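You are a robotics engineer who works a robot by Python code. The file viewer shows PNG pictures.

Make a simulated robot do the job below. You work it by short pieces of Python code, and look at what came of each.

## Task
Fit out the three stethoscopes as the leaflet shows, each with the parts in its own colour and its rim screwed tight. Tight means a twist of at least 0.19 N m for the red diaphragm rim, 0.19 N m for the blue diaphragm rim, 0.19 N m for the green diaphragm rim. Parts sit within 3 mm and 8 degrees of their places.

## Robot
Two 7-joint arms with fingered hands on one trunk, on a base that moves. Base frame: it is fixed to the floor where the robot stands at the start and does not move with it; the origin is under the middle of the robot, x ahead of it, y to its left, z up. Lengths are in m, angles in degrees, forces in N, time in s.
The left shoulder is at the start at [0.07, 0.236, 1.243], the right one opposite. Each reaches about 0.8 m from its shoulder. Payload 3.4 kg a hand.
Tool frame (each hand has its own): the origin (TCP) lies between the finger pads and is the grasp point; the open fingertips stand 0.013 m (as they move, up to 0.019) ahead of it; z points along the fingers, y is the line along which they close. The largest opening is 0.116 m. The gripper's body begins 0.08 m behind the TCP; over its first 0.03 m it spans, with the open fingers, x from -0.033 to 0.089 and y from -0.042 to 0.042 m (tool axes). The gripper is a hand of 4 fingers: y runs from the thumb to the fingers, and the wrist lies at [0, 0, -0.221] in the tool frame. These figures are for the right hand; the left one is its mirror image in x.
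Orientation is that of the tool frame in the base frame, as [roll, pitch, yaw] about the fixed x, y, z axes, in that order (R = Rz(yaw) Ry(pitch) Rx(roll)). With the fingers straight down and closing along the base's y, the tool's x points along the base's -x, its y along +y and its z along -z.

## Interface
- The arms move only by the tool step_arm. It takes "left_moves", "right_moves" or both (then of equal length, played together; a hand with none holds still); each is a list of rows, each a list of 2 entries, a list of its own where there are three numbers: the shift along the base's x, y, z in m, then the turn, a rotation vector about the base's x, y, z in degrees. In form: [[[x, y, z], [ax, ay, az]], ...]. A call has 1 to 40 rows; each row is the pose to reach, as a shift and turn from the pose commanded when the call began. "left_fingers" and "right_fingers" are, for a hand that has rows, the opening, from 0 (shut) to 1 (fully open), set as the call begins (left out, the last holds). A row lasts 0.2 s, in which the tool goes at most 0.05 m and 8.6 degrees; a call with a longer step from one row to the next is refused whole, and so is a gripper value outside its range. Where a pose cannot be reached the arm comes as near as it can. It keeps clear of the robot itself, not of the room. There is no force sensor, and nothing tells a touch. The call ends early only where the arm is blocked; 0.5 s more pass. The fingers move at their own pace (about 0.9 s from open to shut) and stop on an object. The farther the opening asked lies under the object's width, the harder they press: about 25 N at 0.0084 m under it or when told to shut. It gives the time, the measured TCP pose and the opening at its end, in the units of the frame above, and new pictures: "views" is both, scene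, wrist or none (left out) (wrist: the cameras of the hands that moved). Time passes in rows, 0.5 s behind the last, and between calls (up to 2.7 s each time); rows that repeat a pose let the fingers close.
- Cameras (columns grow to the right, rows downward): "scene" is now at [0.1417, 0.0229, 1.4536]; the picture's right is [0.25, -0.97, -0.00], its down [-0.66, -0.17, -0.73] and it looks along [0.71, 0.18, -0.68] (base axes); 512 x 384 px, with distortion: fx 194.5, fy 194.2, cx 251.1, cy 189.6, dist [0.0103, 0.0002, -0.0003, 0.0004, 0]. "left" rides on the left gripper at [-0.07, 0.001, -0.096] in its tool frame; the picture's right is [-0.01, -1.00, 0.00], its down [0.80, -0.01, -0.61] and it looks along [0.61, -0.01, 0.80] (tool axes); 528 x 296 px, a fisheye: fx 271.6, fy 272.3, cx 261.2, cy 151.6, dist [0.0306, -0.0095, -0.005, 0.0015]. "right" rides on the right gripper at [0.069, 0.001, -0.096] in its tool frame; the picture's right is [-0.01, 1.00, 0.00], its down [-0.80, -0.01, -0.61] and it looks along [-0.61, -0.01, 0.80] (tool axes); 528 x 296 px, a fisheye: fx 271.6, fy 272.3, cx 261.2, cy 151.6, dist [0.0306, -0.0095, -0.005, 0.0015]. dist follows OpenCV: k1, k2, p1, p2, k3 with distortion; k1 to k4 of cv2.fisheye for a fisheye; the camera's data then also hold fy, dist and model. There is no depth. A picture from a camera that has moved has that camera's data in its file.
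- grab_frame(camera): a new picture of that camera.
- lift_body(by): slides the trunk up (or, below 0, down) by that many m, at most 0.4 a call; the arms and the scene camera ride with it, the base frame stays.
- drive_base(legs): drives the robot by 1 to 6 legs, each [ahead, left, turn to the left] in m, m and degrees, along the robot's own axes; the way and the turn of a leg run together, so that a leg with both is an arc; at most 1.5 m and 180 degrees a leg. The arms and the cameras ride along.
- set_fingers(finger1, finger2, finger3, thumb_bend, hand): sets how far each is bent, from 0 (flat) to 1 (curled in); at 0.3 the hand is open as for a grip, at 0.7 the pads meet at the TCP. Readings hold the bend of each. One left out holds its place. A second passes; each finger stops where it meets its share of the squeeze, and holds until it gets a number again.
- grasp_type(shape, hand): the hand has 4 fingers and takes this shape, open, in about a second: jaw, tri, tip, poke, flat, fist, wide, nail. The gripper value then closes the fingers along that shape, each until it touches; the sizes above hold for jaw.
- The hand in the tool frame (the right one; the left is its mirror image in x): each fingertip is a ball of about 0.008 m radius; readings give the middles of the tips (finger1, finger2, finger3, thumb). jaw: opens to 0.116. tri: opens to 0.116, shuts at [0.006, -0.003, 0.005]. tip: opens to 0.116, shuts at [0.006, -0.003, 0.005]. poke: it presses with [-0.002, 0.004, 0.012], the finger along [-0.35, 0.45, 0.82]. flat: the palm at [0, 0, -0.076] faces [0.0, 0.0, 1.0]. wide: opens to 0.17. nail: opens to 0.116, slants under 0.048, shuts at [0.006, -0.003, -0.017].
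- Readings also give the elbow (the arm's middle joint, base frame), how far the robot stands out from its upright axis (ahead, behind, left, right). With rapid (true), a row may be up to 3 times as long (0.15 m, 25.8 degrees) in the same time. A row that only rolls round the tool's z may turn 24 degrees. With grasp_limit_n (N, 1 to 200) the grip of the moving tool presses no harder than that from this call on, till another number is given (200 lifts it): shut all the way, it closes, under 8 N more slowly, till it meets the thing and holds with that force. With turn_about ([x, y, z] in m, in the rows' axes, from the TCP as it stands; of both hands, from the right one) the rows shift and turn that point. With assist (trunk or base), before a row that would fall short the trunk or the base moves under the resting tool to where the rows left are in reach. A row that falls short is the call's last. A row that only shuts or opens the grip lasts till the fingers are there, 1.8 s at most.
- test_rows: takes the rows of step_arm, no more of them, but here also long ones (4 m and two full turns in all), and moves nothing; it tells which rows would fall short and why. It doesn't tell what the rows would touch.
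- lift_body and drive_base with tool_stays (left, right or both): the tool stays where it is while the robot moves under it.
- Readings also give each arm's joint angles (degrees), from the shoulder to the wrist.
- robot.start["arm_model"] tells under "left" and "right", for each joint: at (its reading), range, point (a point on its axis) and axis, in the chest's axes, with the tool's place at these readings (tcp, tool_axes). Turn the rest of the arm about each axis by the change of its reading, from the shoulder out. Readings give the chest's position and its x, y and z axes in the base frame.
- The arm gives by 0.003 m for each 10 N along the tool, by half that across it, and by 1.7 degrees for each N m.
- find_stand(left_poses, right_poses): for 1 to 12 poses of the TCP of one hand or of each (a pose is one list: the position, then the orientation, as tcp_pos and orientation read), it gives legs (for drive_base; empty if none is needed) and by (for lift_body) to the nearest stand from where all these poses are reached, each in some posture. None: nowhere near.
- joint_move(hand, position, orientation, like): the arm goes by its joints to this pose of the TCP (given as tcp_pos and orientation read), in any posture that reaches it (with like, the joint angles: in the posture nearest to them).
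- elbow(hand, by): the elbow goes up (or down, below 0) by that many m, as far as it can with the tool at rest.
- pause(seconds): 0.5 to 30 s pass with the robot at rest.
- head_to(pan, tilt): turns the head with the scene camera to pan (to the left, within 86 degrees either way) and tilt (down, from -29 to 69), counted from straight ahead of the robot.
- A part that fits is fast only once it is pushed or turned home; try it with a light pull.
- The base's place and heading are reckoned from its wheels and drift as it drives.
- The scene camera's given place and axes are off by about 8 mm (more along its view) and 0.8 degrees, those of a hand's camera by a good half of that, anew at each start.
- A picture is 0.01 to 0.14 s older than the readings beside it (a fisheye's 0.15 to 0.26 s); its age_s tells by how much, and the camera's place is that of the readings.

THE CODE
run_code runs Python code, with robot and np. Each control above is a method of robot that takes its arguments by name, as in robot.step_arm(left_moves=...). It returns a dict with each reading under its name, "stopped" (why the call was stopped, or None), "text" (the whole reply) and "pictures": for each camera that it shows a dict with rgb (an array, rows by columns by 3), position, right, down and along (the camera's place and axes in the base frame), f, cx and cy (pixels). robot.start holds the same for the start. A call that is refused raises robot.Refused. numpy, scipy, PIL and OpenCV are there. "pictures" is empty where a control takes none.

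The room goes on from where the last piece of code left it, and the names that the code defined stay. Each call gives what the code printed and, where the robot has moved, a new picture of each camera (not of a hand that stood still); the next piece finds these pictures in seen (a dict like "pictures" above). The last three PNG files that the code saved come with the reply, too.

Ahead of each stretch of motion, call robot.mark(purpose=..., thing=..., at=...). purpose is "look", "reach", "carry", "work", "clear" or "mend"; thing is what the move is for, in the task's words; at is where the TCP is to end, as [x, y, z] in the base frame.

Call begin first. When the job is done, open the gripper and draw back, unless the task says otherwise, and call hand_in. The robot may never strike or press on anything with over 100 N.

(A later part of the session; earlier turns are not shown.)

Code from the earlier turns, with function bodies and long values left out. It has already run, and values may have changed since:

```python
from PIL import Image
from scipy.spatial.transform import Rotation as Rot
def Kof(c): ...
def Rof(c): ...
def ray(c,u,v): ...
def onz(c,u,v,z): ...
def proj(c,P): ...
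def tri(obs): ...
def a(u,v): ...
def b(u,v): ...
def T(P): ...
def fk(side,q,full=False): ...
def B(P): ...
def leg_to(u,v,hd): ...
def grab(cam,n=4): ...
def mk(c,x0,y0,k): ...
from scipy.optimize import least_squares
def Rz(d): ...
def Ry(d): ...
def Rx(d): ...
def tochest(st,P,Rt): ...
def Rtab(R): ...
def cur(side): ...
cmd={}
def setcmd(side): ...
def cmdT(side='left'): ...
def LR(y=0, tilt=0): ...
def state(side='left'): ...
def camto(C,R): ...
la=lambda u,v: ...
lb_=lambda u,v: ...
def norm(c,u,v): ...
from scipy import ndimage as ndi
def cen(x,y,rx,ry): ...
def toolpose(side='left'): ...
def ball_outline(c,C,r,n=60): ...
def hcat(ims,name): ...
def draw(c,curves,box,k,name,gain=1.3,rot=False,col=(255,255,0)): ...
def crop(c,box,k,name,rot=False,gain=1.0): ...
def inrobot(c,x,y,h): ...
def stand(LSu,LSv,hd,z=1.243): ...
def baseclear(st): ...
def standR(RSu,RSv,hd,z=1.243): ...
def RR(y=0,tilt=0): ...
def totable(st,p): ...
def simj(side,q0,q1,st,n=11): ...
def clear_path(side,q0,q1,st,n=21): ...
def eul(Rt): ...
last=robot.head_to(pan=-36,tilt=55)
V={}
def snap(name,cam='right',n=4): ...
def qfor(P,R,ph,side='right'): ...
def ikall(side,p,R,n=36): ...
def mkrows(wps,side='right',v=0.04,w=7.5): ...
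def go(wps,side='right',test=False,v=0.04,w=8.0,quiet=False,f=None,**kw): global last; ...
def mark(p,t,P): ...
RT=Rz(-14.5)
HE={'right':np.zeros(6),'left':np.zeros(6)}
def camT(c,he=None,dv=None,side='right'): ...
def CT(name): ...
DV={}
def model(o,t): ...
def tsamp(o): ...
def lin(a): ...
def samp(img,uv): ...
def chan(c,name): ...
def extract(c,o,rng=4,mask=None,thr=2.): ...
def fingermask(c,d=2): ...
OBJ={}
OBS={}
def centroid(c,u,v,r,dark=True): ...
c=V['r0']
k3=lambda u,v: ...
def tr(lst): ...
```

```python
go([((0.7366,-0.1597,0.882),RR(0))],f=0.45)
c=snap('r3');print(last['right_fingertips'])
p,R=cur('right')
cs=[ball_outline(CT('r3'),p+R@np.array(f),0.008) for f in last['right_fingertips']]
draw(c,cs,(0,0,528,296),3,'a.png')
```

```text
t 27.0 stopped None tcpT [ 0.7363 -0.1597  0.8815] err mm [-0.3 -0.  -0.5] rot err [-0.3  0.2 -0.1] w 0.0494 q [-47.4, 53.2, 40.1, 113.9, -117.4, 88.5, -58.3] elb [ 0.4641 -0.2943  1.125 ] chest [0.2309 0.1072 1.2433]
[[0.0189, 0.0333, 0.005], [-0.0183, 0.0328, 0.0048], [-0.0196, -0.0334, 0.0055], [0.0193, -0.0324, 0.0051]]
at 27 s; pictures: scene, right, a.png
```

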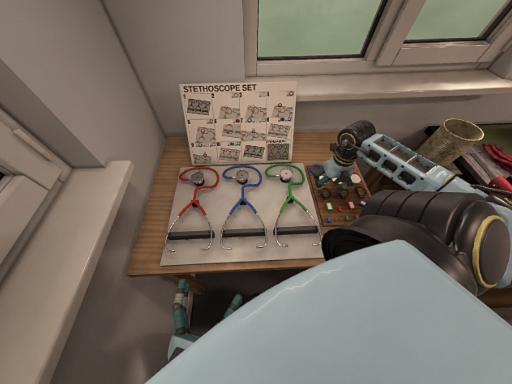

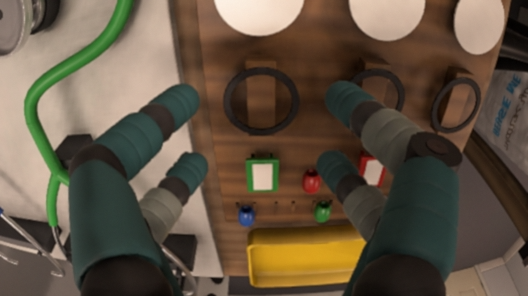

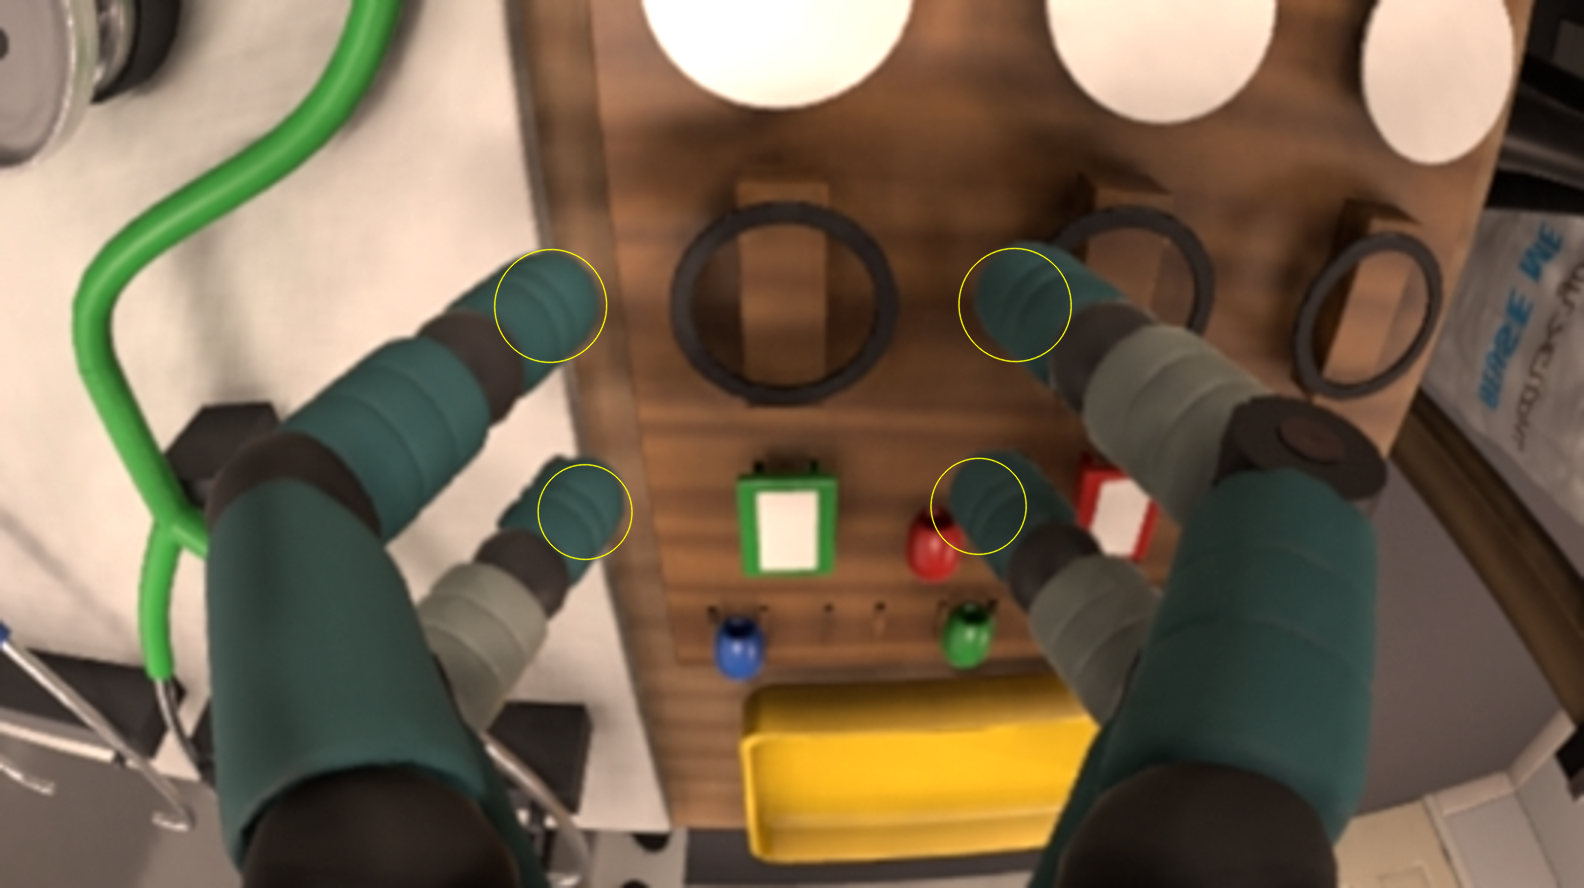

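```python
CAMR=np.array([0.069,0.001,-0.096]);RCT=np.array([[-0.0112,0.9999,-0.001],[-0.7946,-0.0095,-0.607],[-0.607,-0.006,0.7946]]);u_,_,vt=np.linalg.svd(RCT);RCT=u_@vt
def toolcam(c,he=None):
    he=HE['right'] if he is None else he
    o=dict(c);o['position']=CAMR+RCT.T@he[:3];o['right'],o['down'],o['along']=Rot.from_rotvec(he[3:]).as_matrix().T@RCT;return o
def tipsheet(names,out,r=0.008):
    rows=[]
    for n in names:
        c=toolcam(V[n]);ims=[]
        for f in V[n]['tips']:
            u,v=proj(c,[f])[0];u=int(u);v=int(v)
            ims.append(np.array(draw(c,[ball_outline(c,f,r)],(u-32,v-28,u+32,v+28),6,None,1.8)))
        rows.append(np.hstack(ims))
    Image.fromarray(np.vstack(rows)).save(out)
tipsheet(['r0','r1','r3'],'a.png')
```

```text
at 27 s; pictures: a.png
```

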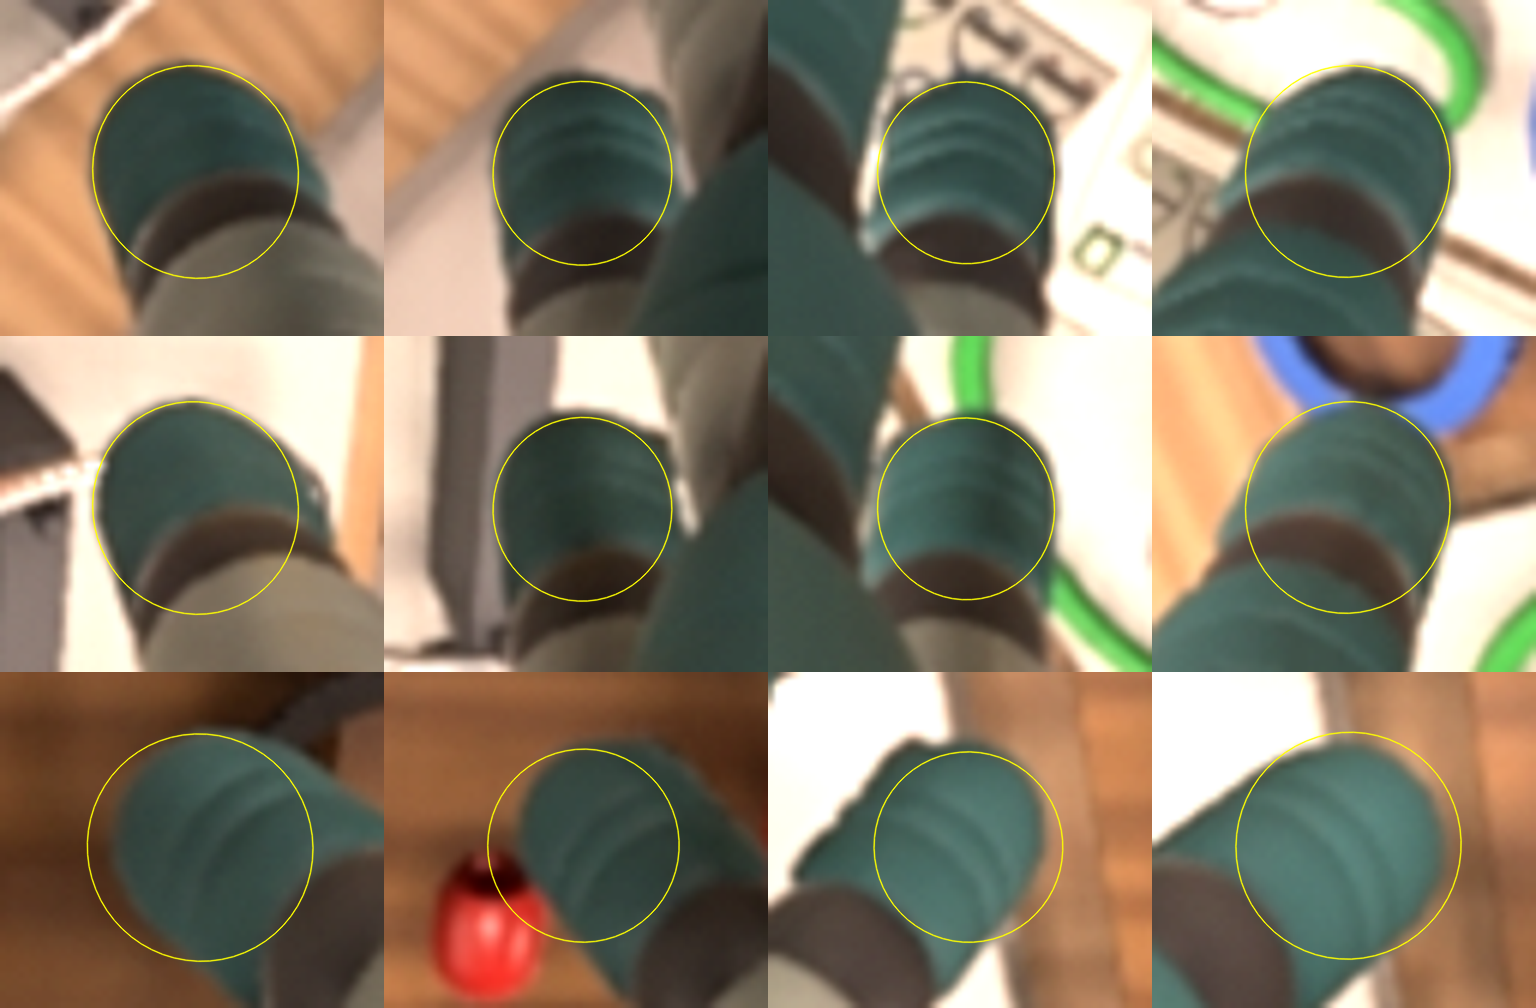

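```python
def add(name,kind,x,**k): OBJ[name]=dict(kind=kind,x=np.array(x,float),**k)
add('diaL','circle',[0.796,-0.160,0.843,0.0215],ch='b',thr=15);add('diaM','circle',[0.796,-0.225,0.843,0.0215],ch='b',thr=15);add('diaR','circle',[0.796,-0.29,0.843,0.0215],ch='b',thr=15)
add('gasL','ring',[0.7366,-0.160,0.839,0.02],ch='r',hw=0.002);add('gasM','ring',[0.7366,-0.225,0.839,0.02],ch='r',hw=0.002);add('gasR','ring',[0.7366,-0.29,0.839,0.02],ch='r',hw=0.002)
add('tagG','rect',[0.6805,-0.160,0.840,0,0.013,0.007],ch='g',thr=8)
pt=onz(CT('r2'),*k3(1104,232),0.84);add('tagR','rect',[*pt,0,0.013,0.007],ch='g',thr=8)
pt=onz(CT('r2'),*k3(1245,136),0.84);add('tagB','rect',[*pt,np.radians(50),0.013,0.007],ch='g',thr=8)
def show(n,names,box=(0,0,528,296),k=3,out='a.png',gain=1.3,extra=[]):
    c=CT(n);cs=list(extra)
    for o in names:
        o=OBJ[o]
        if o['kind']=='point': cs.append(proj(c,model(o,None)))
        elif o['kind']=='rect': cs.append(proj(c,model(o,np.linspace(0,3.999,81))))
        else: cs.append(proj(c,model(o,np.linspace(0,2*np.pi,80))))
    return draw(c,cs,box,k,out,gain)
for n,o in (('r1','a.png'),('r2','b.png'),('r3','c.png')): show(n,list(OBJ),out=o)
```

```text
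at 27 s; pictures: a.png, b.png, c.png
```

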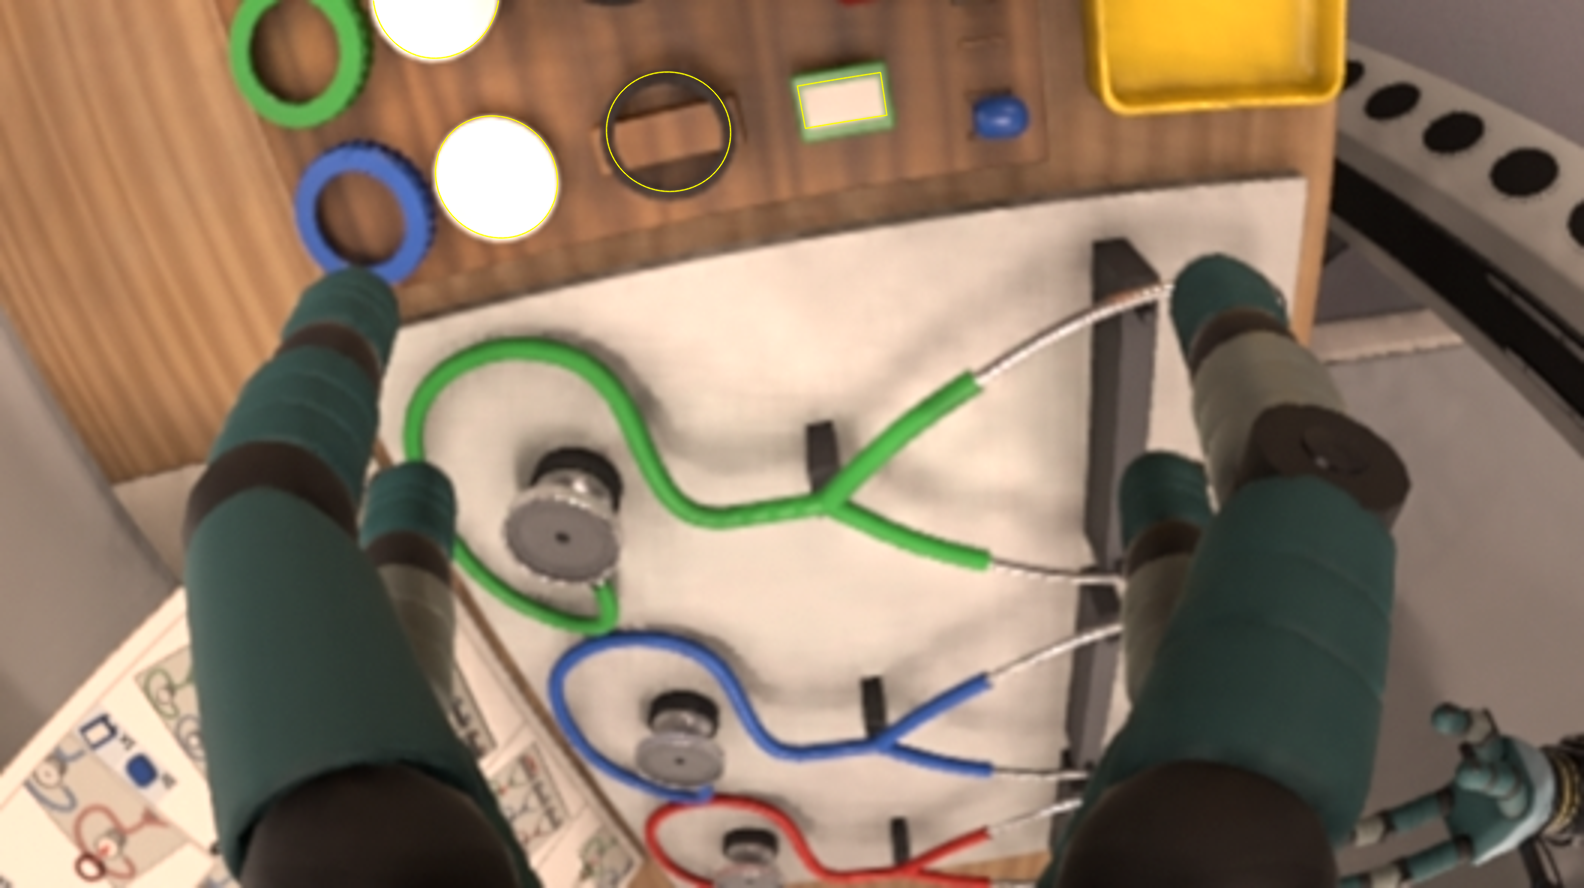

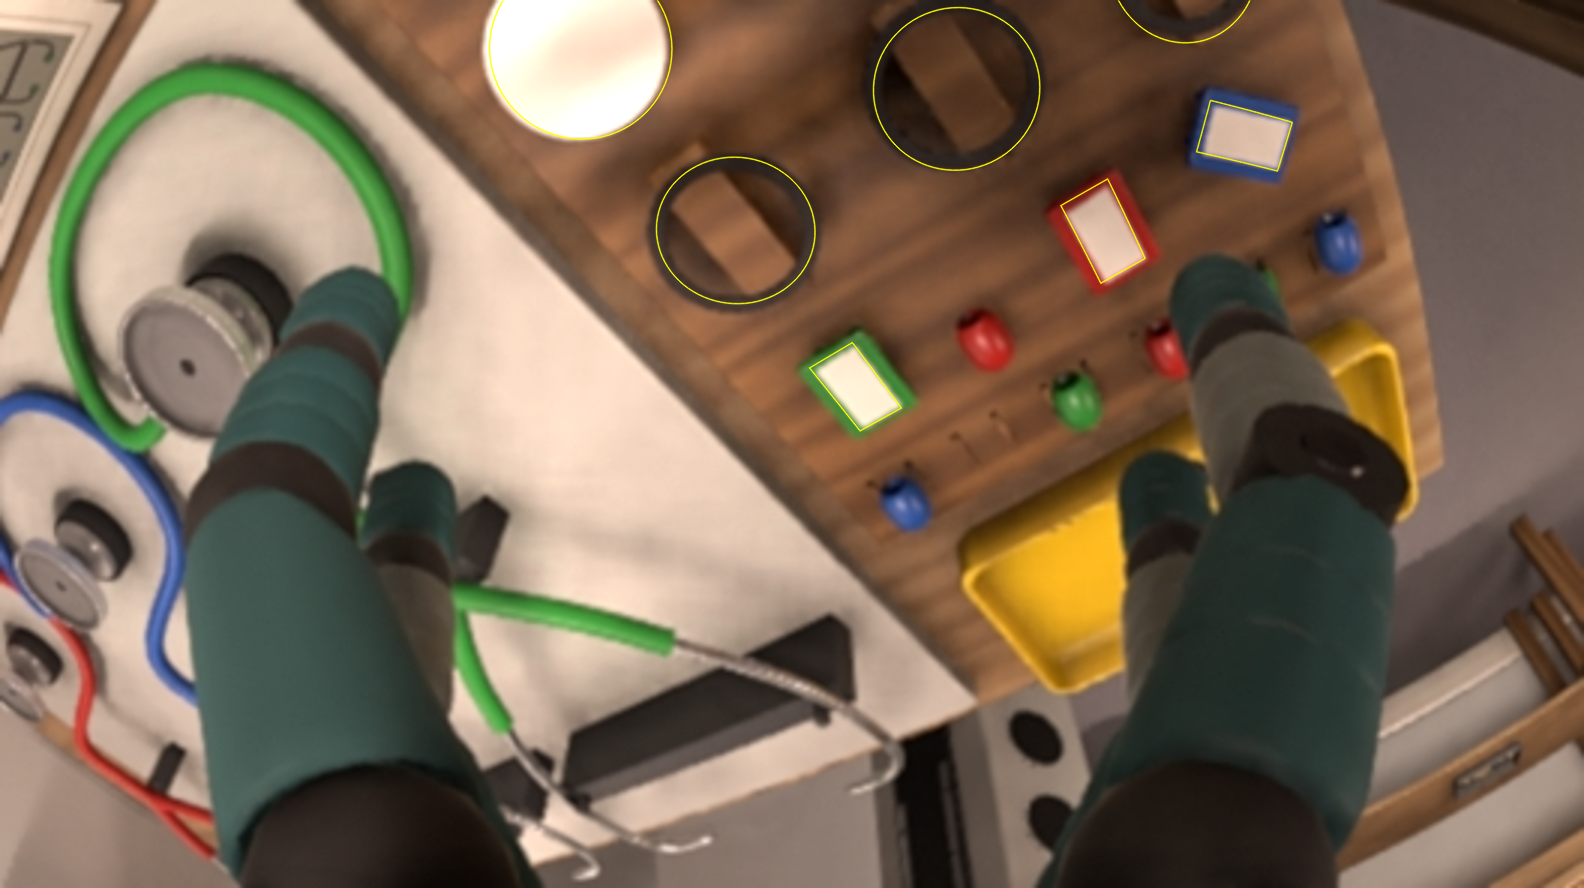

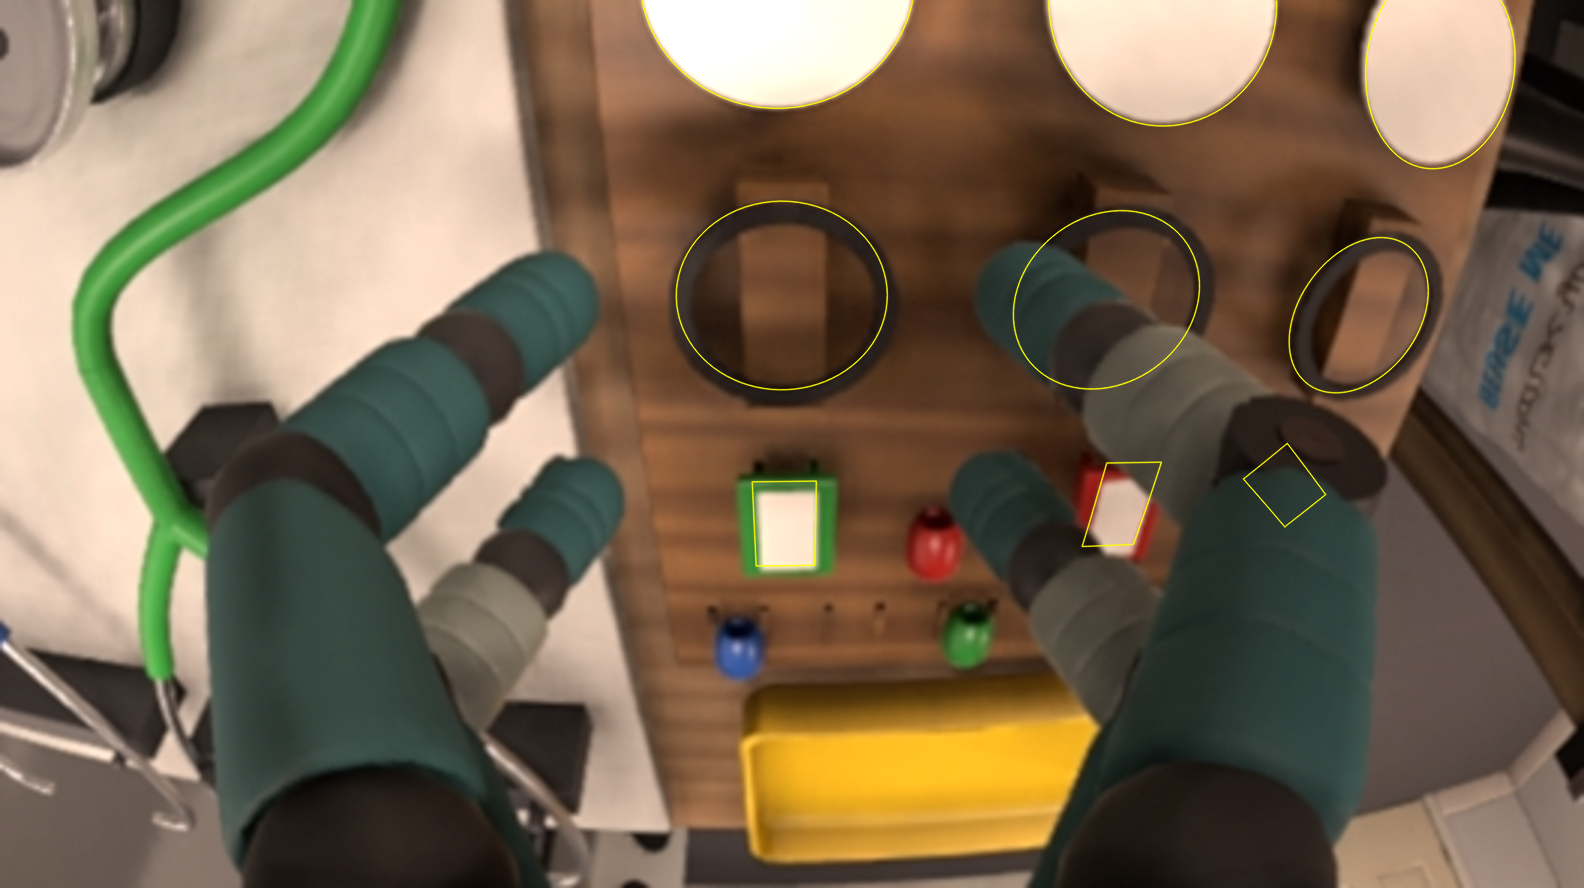

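```python
PT={}
def addpt(name,view,uv,r=3,refine=True,sig=0.25):
    if refine: uv=centroid(V[view],*uv,r)
    PT[(view,name)]=(np.array(uv),sig)
add('chG','point',[0.813,-0.022,0.866]);add('chB','point',[0.811,0.143,0.866]);add('chR','point',[0.811,0.308,0.866])
for v_,n,uv,r in [('r0','chG',(285,201),2.5),('r0','chB',(559,338),2.5),('r0','chR',(824,471),2.5),('r1','chG',(562,538),3.5),('r1','chB',(679,761),2.5),('r2','chG',(188,368),4),('r2','chB',(61,587),2.2)]: addpt(n,v_,k3(*uv),r)
SEE={'r0':['diaL','diaM'],'r1':['diaL','diaM','gasL','tagG'],'r2':['diaL','gasL','gasM','gasR','tagG','tagR','tagB'],'r3':['diaL','diaM','diaR','gasL','gasR','tagG']}
TIPS0=np.array([[0.019,0.066,0.005],[-0.019,0.066,0.005],[-0.019,-0.066,0.005],[0.019,-0.066,0.005]]);TIPUV=proj(toolcam(V['r0'],np.zeros(6)),TIPS0)
def reextract(rng=3,views=None):
    for v_,names in SEE.items():
        if views and v_ not in views: continue
        c=CT(v_);m=fingermask(c)
        for n in names:
            e=extract(c,OBJ[n],rng,m)
            if len(e)>5: OBS[(v_,n)]=e
def BA(free=None,fixhe=False,views=None,verbose=True,sp=0.0005,sr=0.12):
    obs={k:v for k,v in OBS.items() if (views is None or k[0] in views)};pts={k:v for k,v in PT.items() if (views is None or k[0] in views)}
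    vs=sorted({k[0] for k in obs}|{k[0] for k in pts});names=sorted({k[1] for k in obs}|{k[1] for k in pts});names=[n for n in names if free is None or n in free]
    x0=np.concatenate([HE['right'],HE['left']]+[DV.get(v_,np.zeros(6)) for v_ in vs]+[OBJ[n]['x'] for n in names]);he0=x0[:12].copy()
    def unpack(x):
        i=12;dv={}
        for v_ in vs: dv[v_]=x[i:i+6];i+=6
        ob=dict(OBJ)
        for n in names: L=len(OBJ[n]['x']);ob[n]=dict(OBJ[n],x=x[i:i+L]);i+=L
        return dv,ob
    def res(x,det=False):
        dv,ob=unpack(x);cams={v_:camT(V[v_],x[6:12] if v_[0]=='l' else x[:6],dv[v_]) for v_ in vs};r=[];D={}
        for (v_,n),e in obs.items():
            d=((proj(cams[v_],model(ob[n],e[:,0]))-e[:,1:3])*e[:,3:5]).sum(1);D[(v_,n)]=d;d=np.sign(d)*np.sqrt(2*0.16*(np.sqrt(1+d*d/0.16)-1));r.append(d/0.6)
        for (v_,n),(uv,sg) in pts.items():
            d=proj(cams[v_],model(ob[n],None))[0]-uv;D[(v_,n)]=d;r.append(d/sg)
        if det: return D
        for v_ in vs: r+= [dv[v_][:3]/sp,dv[v_][3:]/np.radians(sr)]
        if fixhe: r.append((x[:6]-he0[:6])/1e-6)
        else: r+=[x[:3]/0.004,x[3:6]/np.radians(0.5),((proj(toolcam(V['r0'],x[:6]),TIPS0)-TIPUV)/1.5).ravel()]
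        r+=[x[6:9]/0.005,x[9:12]/np.radians(0.5)]
        for n in names:
            r.append((ob[n]['x']-OBJ[n]['x'])/np.where(np.arange(len(OBJ[n]['x']))==3,1 if OBJ[n]['kind']=='rect' else 0.05,0.05))
            if 'prior' in OBJ[n]: r.append(np.atleast_1d(OBJ[n]['prior'](ob[n]['x'],ob)))
        return np.concatenate(r)
    so=least_squares(res,x0,x_scale=0.001,method='lm' if False else 'trf',max_nfev=15);x=so.x
    dv,ob=unpack(x);HE['right']=x[:6].copy();HE['left']=x[6:12].copy();DV.update({k:v.copy() for k,v in dv.items()})
    for n in names: OBJ[n]['x']=ob[n]['x'].copy()
    if verbose:
        sd=np.sqrt(np.diag(np.linalg.pinv(so.jac.T@so.jac)));_,sdo=unpack(sd)
        print('HE mm/deg',np.round(x[:3]*1e3,2),np.round(np.degrees(x[3:6]),2),'sd',np.round(sd[:3]*1e3,2),np.round(np.degrees(sd[3:6]),2),'left',np.round(x[6:9]*1e3,1),np.round(np.degrees(x[9:12]),2))
        for v_ in vs[-8:]: print(' ',v_,np.round(dv[v_][:3]*1e3,2),np.round(np.degrees(dv[v_][3:]),2))
        D=res(x,True)
        for n in names: print(' ',n,np.round(OBJ[n]['x'],4),'sd',np.round(sdo[n]['x'][:3]*1e3,1),{k[0]:(len(d),round(float(np.sqrt((d*d).mean())),2)) for k,d in D.items() if k[1]==n})
same=lambda ref,idx:(lambda x,ob:(x[idx]-ob[ref]['x'][idx])/0.0001)
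for n in ('diaM','diaR'): OBJ[n]['prior']=same('diaL',[2,3])
for n in ('gasM','gasR'): OBJ[n]['prior']=same('gasL',[2,3])
for n in ('tagR','tagB'): OBJ[n]['prior']=same('tagG',[2,4,5])
OBJ['chR']['prior']=same('chG',[2])
reextract(5);BA(verbose=False);reextract(3);BA(verbose=False);reextract(2);BA()
```

```text
HE mm/deg [-0.87 -0.36 -0.92] [-0.05  0.22  0.14] sd [0.53 0.53 0.66] [0.17 0.15 0.16] left [ 0. -0.  0.] [-0.  0.  0.]
  r0 [ 0.01 -0.07 -0.3 ] [-0.03  0.07  0.16]
  r1 [-0.14 -0.42  0.32] [ 0.03 -0.04  0.19]
  r2 [-0.32 -0.08  0.21] [-0.09  0.14 -0.57]
  r3 [ 0.44  0.57 -0.23] [ 0.15 -0.08  0.19]
  chB [0.812  0.1448 0.8667] sd [1.1 0.7 1.2] {'r0': (2, 0.2), 'r1': (2, 0.2), 'r2': (2, 0.21)}
  chG [ 0.8136 -0.0228  0.866 ] sd [0.6 0.6 0.9] {'r0': (2, 0.03), 'r1': (2, 0.04), 'r2': (2, 0.04)}
  chR [0.8118 0.313  0.866 ] sd [1.9 1.  0.9] {'r0': (2, 0.0)}
  diaL [ 0.7974 -0.1588  0.8399  0.0222] sd [0.5 0.5 0.9] {'r0': (48, 0.17), 'r1': (48, 0.12), 'r2': (31, 0.17), 'r3': (21, 0.17)}
  diaM [ 0.7981 -0.2252  0.8399  0.0222] sd [0.6 0.6 0.9] {'r0': (35, 0.17), 'r1': (20, 0.08), 'r3': (23, 0.09)}
  diaR [ 0.7987 -0.2914  0.8399  0.0222] sd [0.8 0.9 0.9] {'r3': (32, 0.14)}
  gasL [ 0.7365 -0.1595  0.8398  0.0195] sd [0.5 0.5 1. ] {'r1': (35, 0.12), 'r2': (41, 0.2), 'r3': (37, 0.17)}
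  gasM [ 0.7378 -0.2256  0.8398  0.0195] sd [0.6 0.6 1. ] {'r2': (32, 0.19)}
  gasR [ 0.7385 -0.2919  0.8398  0.0195] sd [0.8 0.8 1. ] {'r2': (6, 0.25), 'r3': (31, 0.1)}
  tagB [ 0.6868 -0.2865  0.8409  0.8933  0.0123  0.0067] sd [0.8 0.8 1. ] {'r2': (28, 0.09)}
  tagG [ 0.6802 -0.16    0.8409  0.0127  0.0123  0.0067] sd [0.6 0.5 1. ] {'r1': (28, 0.66), 'r2': (28, 0.14), 'r3': (28, 0.16)}
  tagR [ 0.6821 -0.2398  0.8409  0.0467  0.0123  0.0067] sd [0.7 0.6 1. ] {'r2': (28, 0.09)}
at 27 s; pictures: none, as the robot has not moved
```

```python
def circ(c,P,r,n=80):
    t=np.linspace(0,2*np.pi,n);return proj(c,np.stack([P[0]+r*np.cos(t),P[1]+r*np.sin(t),P[2]+0*t],1))
G=OBJ['chG']['x']
i1=draw(V['r2'],[],(30,75,110,155),10,None,1.4)
i2=draw(V['r3'],[],(0,0,70,65),10,None,1.2)
hcat([i1,i2],'a.png')
i1=draw(V['r2'],[circ(CT('r2'),G,0.0213),circ(CT('r2'),G+[0,0,0.002],0.0235)],(30,75,110,155),10,None,1.4)
i2=draw(V['r1'],[circ(CT('r1'),G,0.0213),circ(CT('r1'),G+[0,0,0.002],0.0235)],(160,140,220,205),12,None,1.4)
hcat([i1,i2],'b.png')
crop(V['r3'],(215,50,345,240),6,'c.png',gain=1.8)
```

```text
at 27 s; pictures: a.png, b.png, c.png
```

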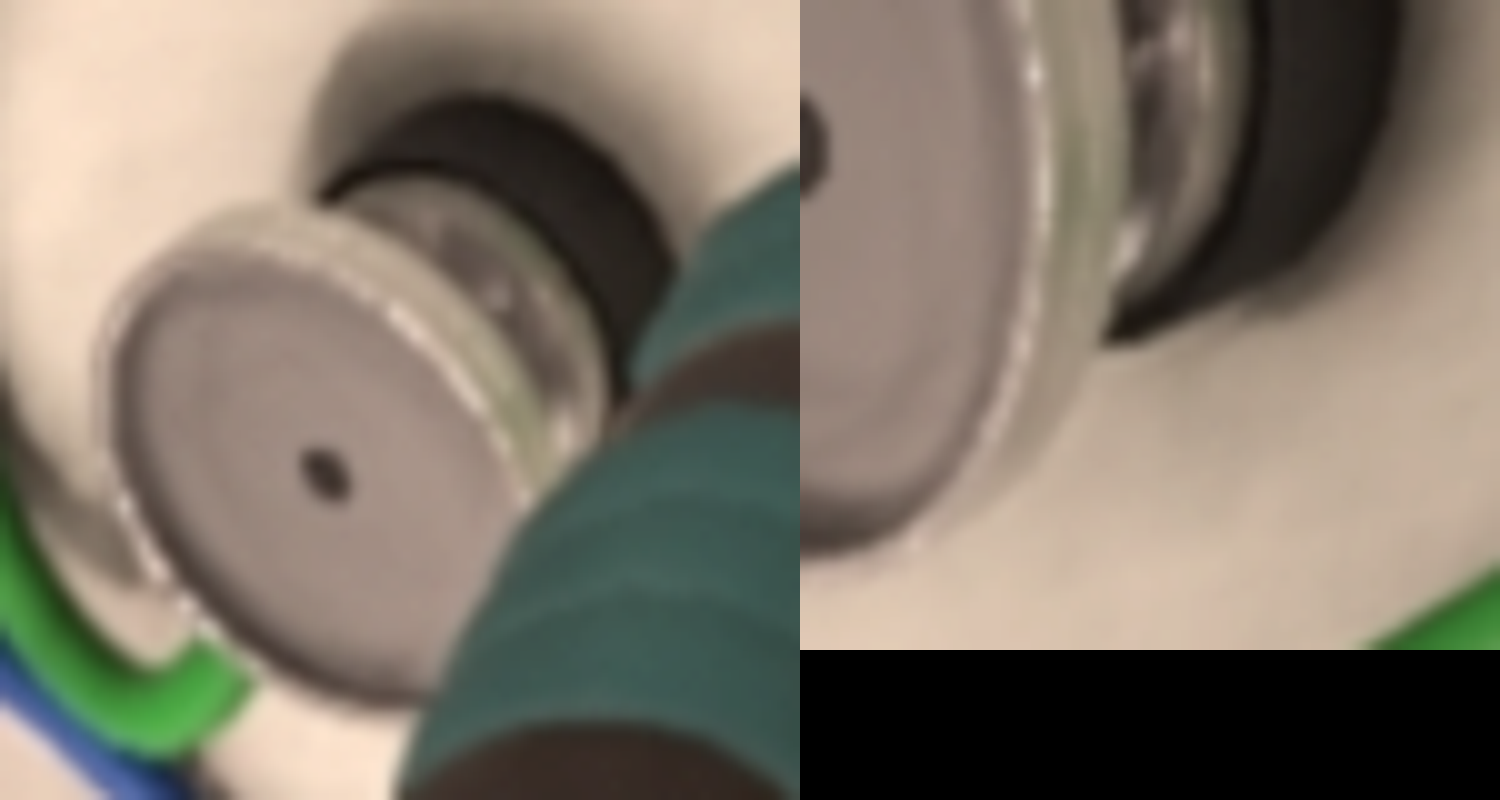

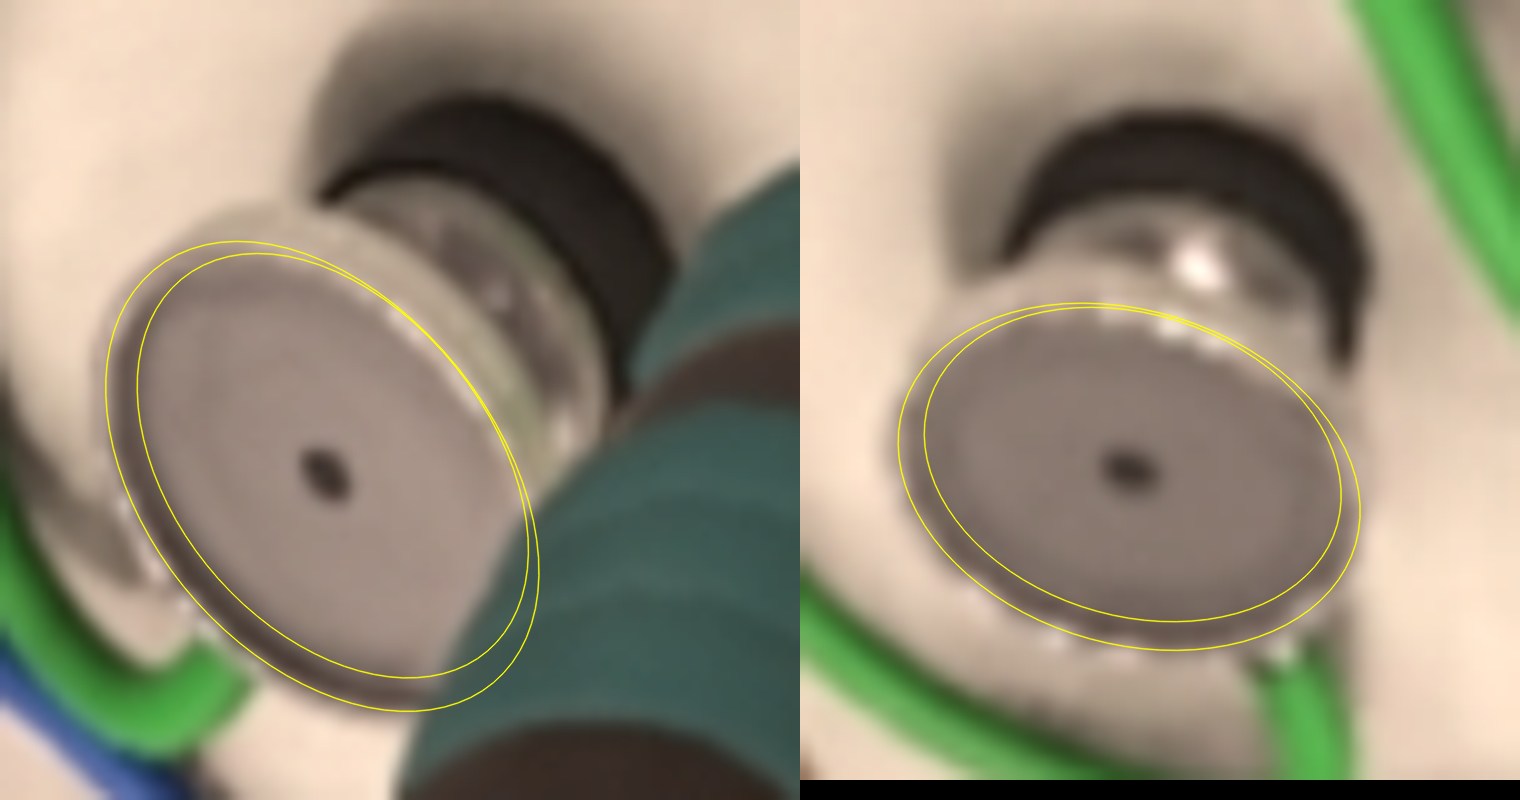

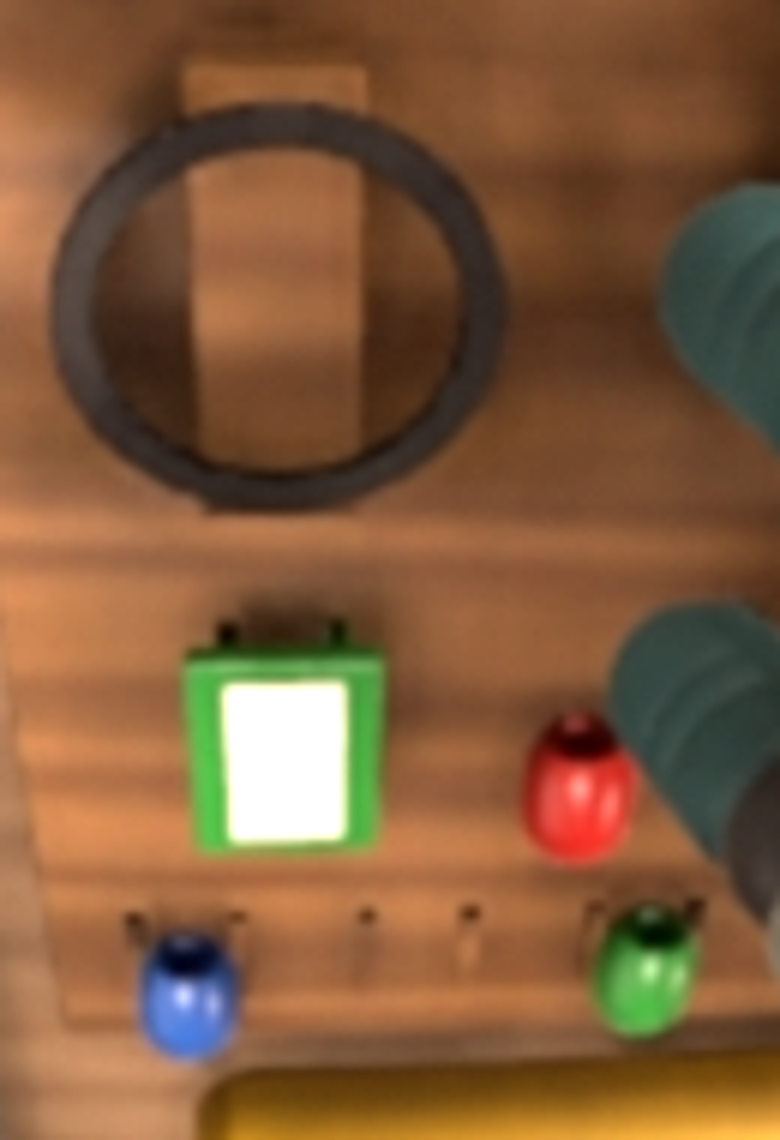

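```python
go([((0.7365,-0.1595,0.846),RR(0),0.015)])
c=snap('r4')
SEE['r4']=['gasL','tagG'];reextract(5,['r4']);BA(verbose=False,sr=0.2);reextract(2);BA(sr=0.2)
p,R=cur('right');tips=np.array([[0.019,0.034,0.005],[-0.019,0.034,0.005],[-0.019,-0.034,0.005],[0.019,-0.034,0.005]])
tc=toolcam(c)
show('r4',['gasL'],extra=[ball_outline(tc,f,0.008) for f in tips]+[circ(tc,[0,0,0.006],0.0195)],box=(130,50,400,250),k=5,gain=1.8)
def intool(n,P):
    c=CT(n);tc=toolcam(V[n]);return Rof(tc).T@(Rof(c)@(np.array(P)-c['position']))+tc['position']
print(intool('r4',OBJ['gasL']['x'][:3]))
```

```text
t 28.1 stopped None tcpT [ 0.7368 -0.1592  0.8457] err mm [ 0.3  0.3 -0.3] rot err [-0.3  0.2 -0.2] w 0.0515 q [-46.0, 53.6, 33.5, 110.1, -119.7, 82.7, -58.3] elb [ 0.4686 -0.2923  1.1229] chest [0.2309 0.1071 1.2433]
HE mm/deg [-0.74 -0.37 -0.8 ] [-0.07  0.23  0.15] sd [0.58 0.53 0.66] [0.18 0.18 0.19] left [0. 0. 0.] [-0.  0. -0.]
  r0 [-0.01 -0.02 -0.16] [-0.05  0.15  0.18]
  r1 [-0.15 -0.36  0.2 ] [-0.02  0.01  0.15]
  r2 [-0.33  0.04 -0.13] [-0.13  0.17 -0.67]
  r3 [ 0.18  0.5  -0.42] [ 0.26 -0.17  0.13]
  r4 [ 0.32 -0.16  0.5 ] [-0.04  0.13  0.15]
  chB [0.8122 0.1453 0.8656] sd [1.3 0.7 1.2] {'r0': (2, 0.11), 'r1': (2, 0.12), 'r2': (2, 0.11)}
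  chG [ 0.8137 -0.0226  0.8652] sd [0.7 0.6 0.9] {'r0': (2, 0.03), 'r1': (2, 0.03), 'r2': (2, 0.02)}
  chR [0.8116 0.3137 0.8652] sd [2.2 1.  0.9] {'r0': (2, 0.0)}
  diaL [ 0.7972 -0.1588  0.8392  0.0222] sd [0.5 0.6 0.9] {'r0': (48, 0.15), 'r1': (48, 0.11), 'r2': (31, 0.16), 'r3': (21, 0.14)}
  diaM [ 0.7978 -0.2253  0.8392  0.0222] sd [0.6 0.7 0.9] {'r0': (35, 0.18), 'r1': (20, 0.08), 'r3': (23, 0.1)}
  diaR [ 0.7984 -0.2915  0.8392  0.0222] sd [0.9 0.9 0.9] {'r3': (32, 0.13)}
  gasL [ 0.7362 -0.1594  0.8391  0.0196] sd [0.5 0.5 0.9] {'r1': (35, 0.12), 'r2': (41, 0.21), 'r3': (37, 0.18), 'r4': (30, 0.38)}
  gasM [ 0.7374 -0.2256  0.8391  0.0195] sd [0.6 0.6 0.9] {'r2': (32, 0.19)}
  gasR [ 0.7381 -0.2918  0.8391  0.0195] sd [0.9 0.8 0.9] {'r2': (6, 0.13), 'r3': (31, 0.08)}
  tagB [ 0.6861 -0.2866  0.84    0.8901  0.0124  0.0067] sd [0.9 0.8 1. ] {'r2': (28, 0.07)}
  tagG [ 0.6797 -0.1598  0.84    0.0054  0.0124  0.0067] sd [0.6 0.5 1. ] {'r1': (28, 0.68), 'r2': (28, 0.13), 'r3': (28, 0.16), 'r4': (28, 0.09)}
  tagR [ 0.6815 -0.2398  0.84    0.0462  0.0124  0.0068] sd [0.8 0.6 1. ] {'r2': (28, 0.09)}
[-0.0005  0.0002  0.0065]
at 28 s; pictures: scene, right, a.png
```

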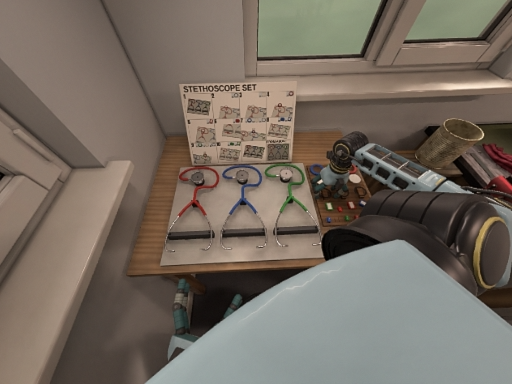

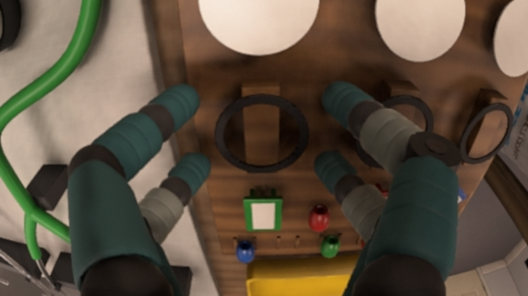

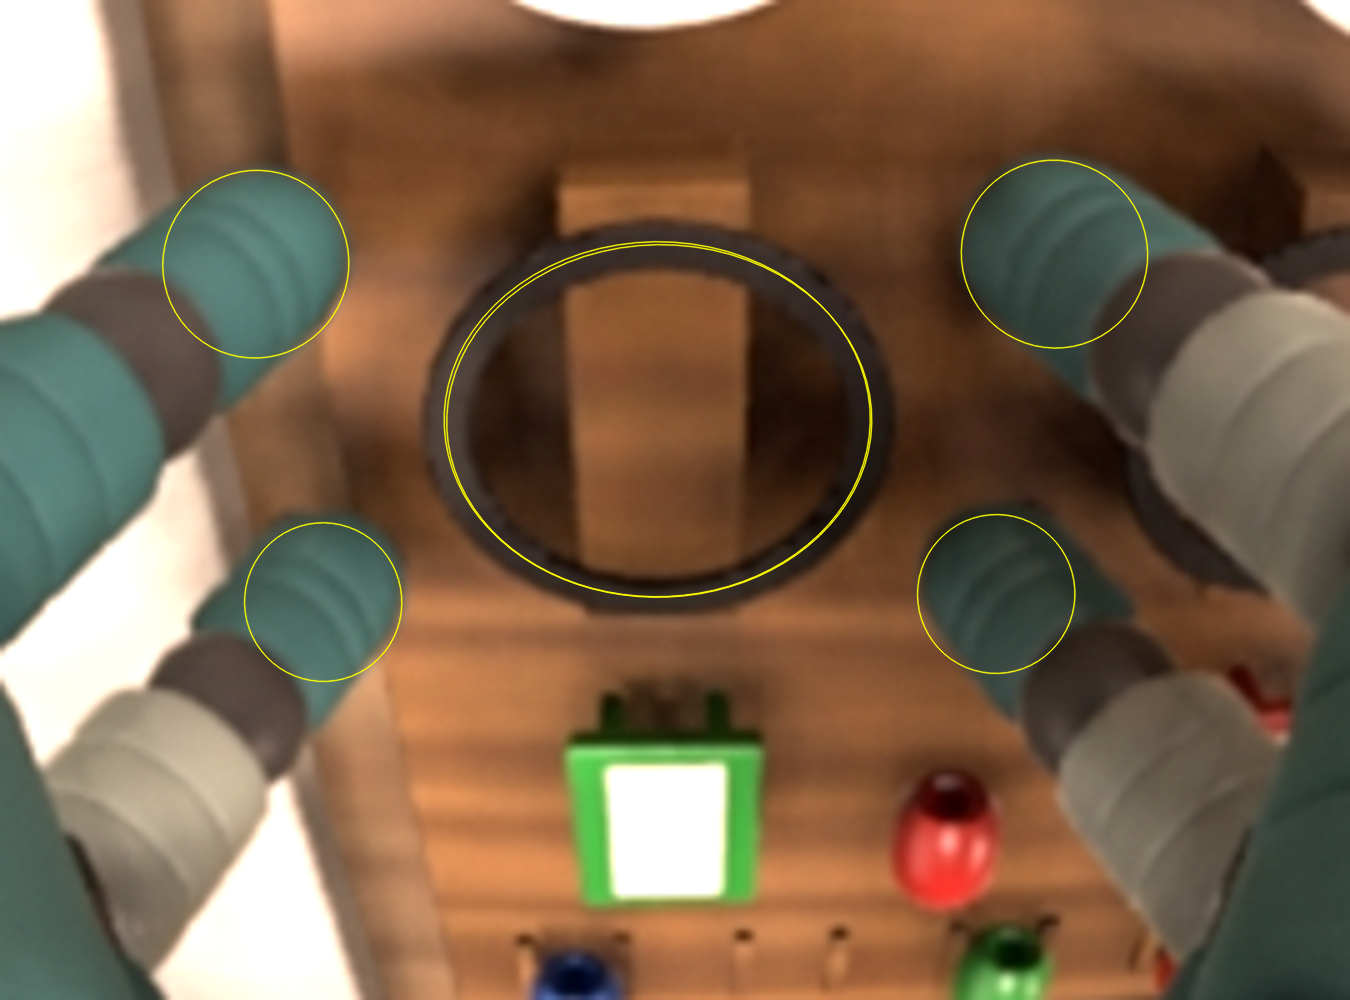

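```python
def hold(n=1):
    P,R=cmdT('right');return [(P,R)]*n
go(hold(1),f=0.15,grasp_limit_n=5)
print(last['right_fingertips'],last['right_bend'])
c=snap('r5');tc=toolcam(c)
draw(c,[ball_outline(tc,f,0.008) for f in c['tips']]+[circ(tc,[0,0,0.0065],0.0195)],(130,50,400,250),5,'a.png',1.8)
```

```text
t 29.3 stopped None tcpT [ 0.7367 -0.1592  0.846 ] err mm [0.2 0.3 0. ] rot err [-0.2  0.1 -0.2] w 0.0222 q [-46.0, 53.5, 33.6, 110.1, -119.7, 82.7, -58.3] elb [ 0.4686 -0.2923  1.1229] chest [0.2307 0.107  1.2433]
[[0.0189, 0.0151, 0.0031], [-0.0189, 0.0158, 0.0033], [-0.0195, -0.0144, 0.0033], [0.0183, -0.0156, 0.0028]] [0.65, 0.66, 0.66, 0.63]
at 29 s; pictures: scene, right, a.png
```

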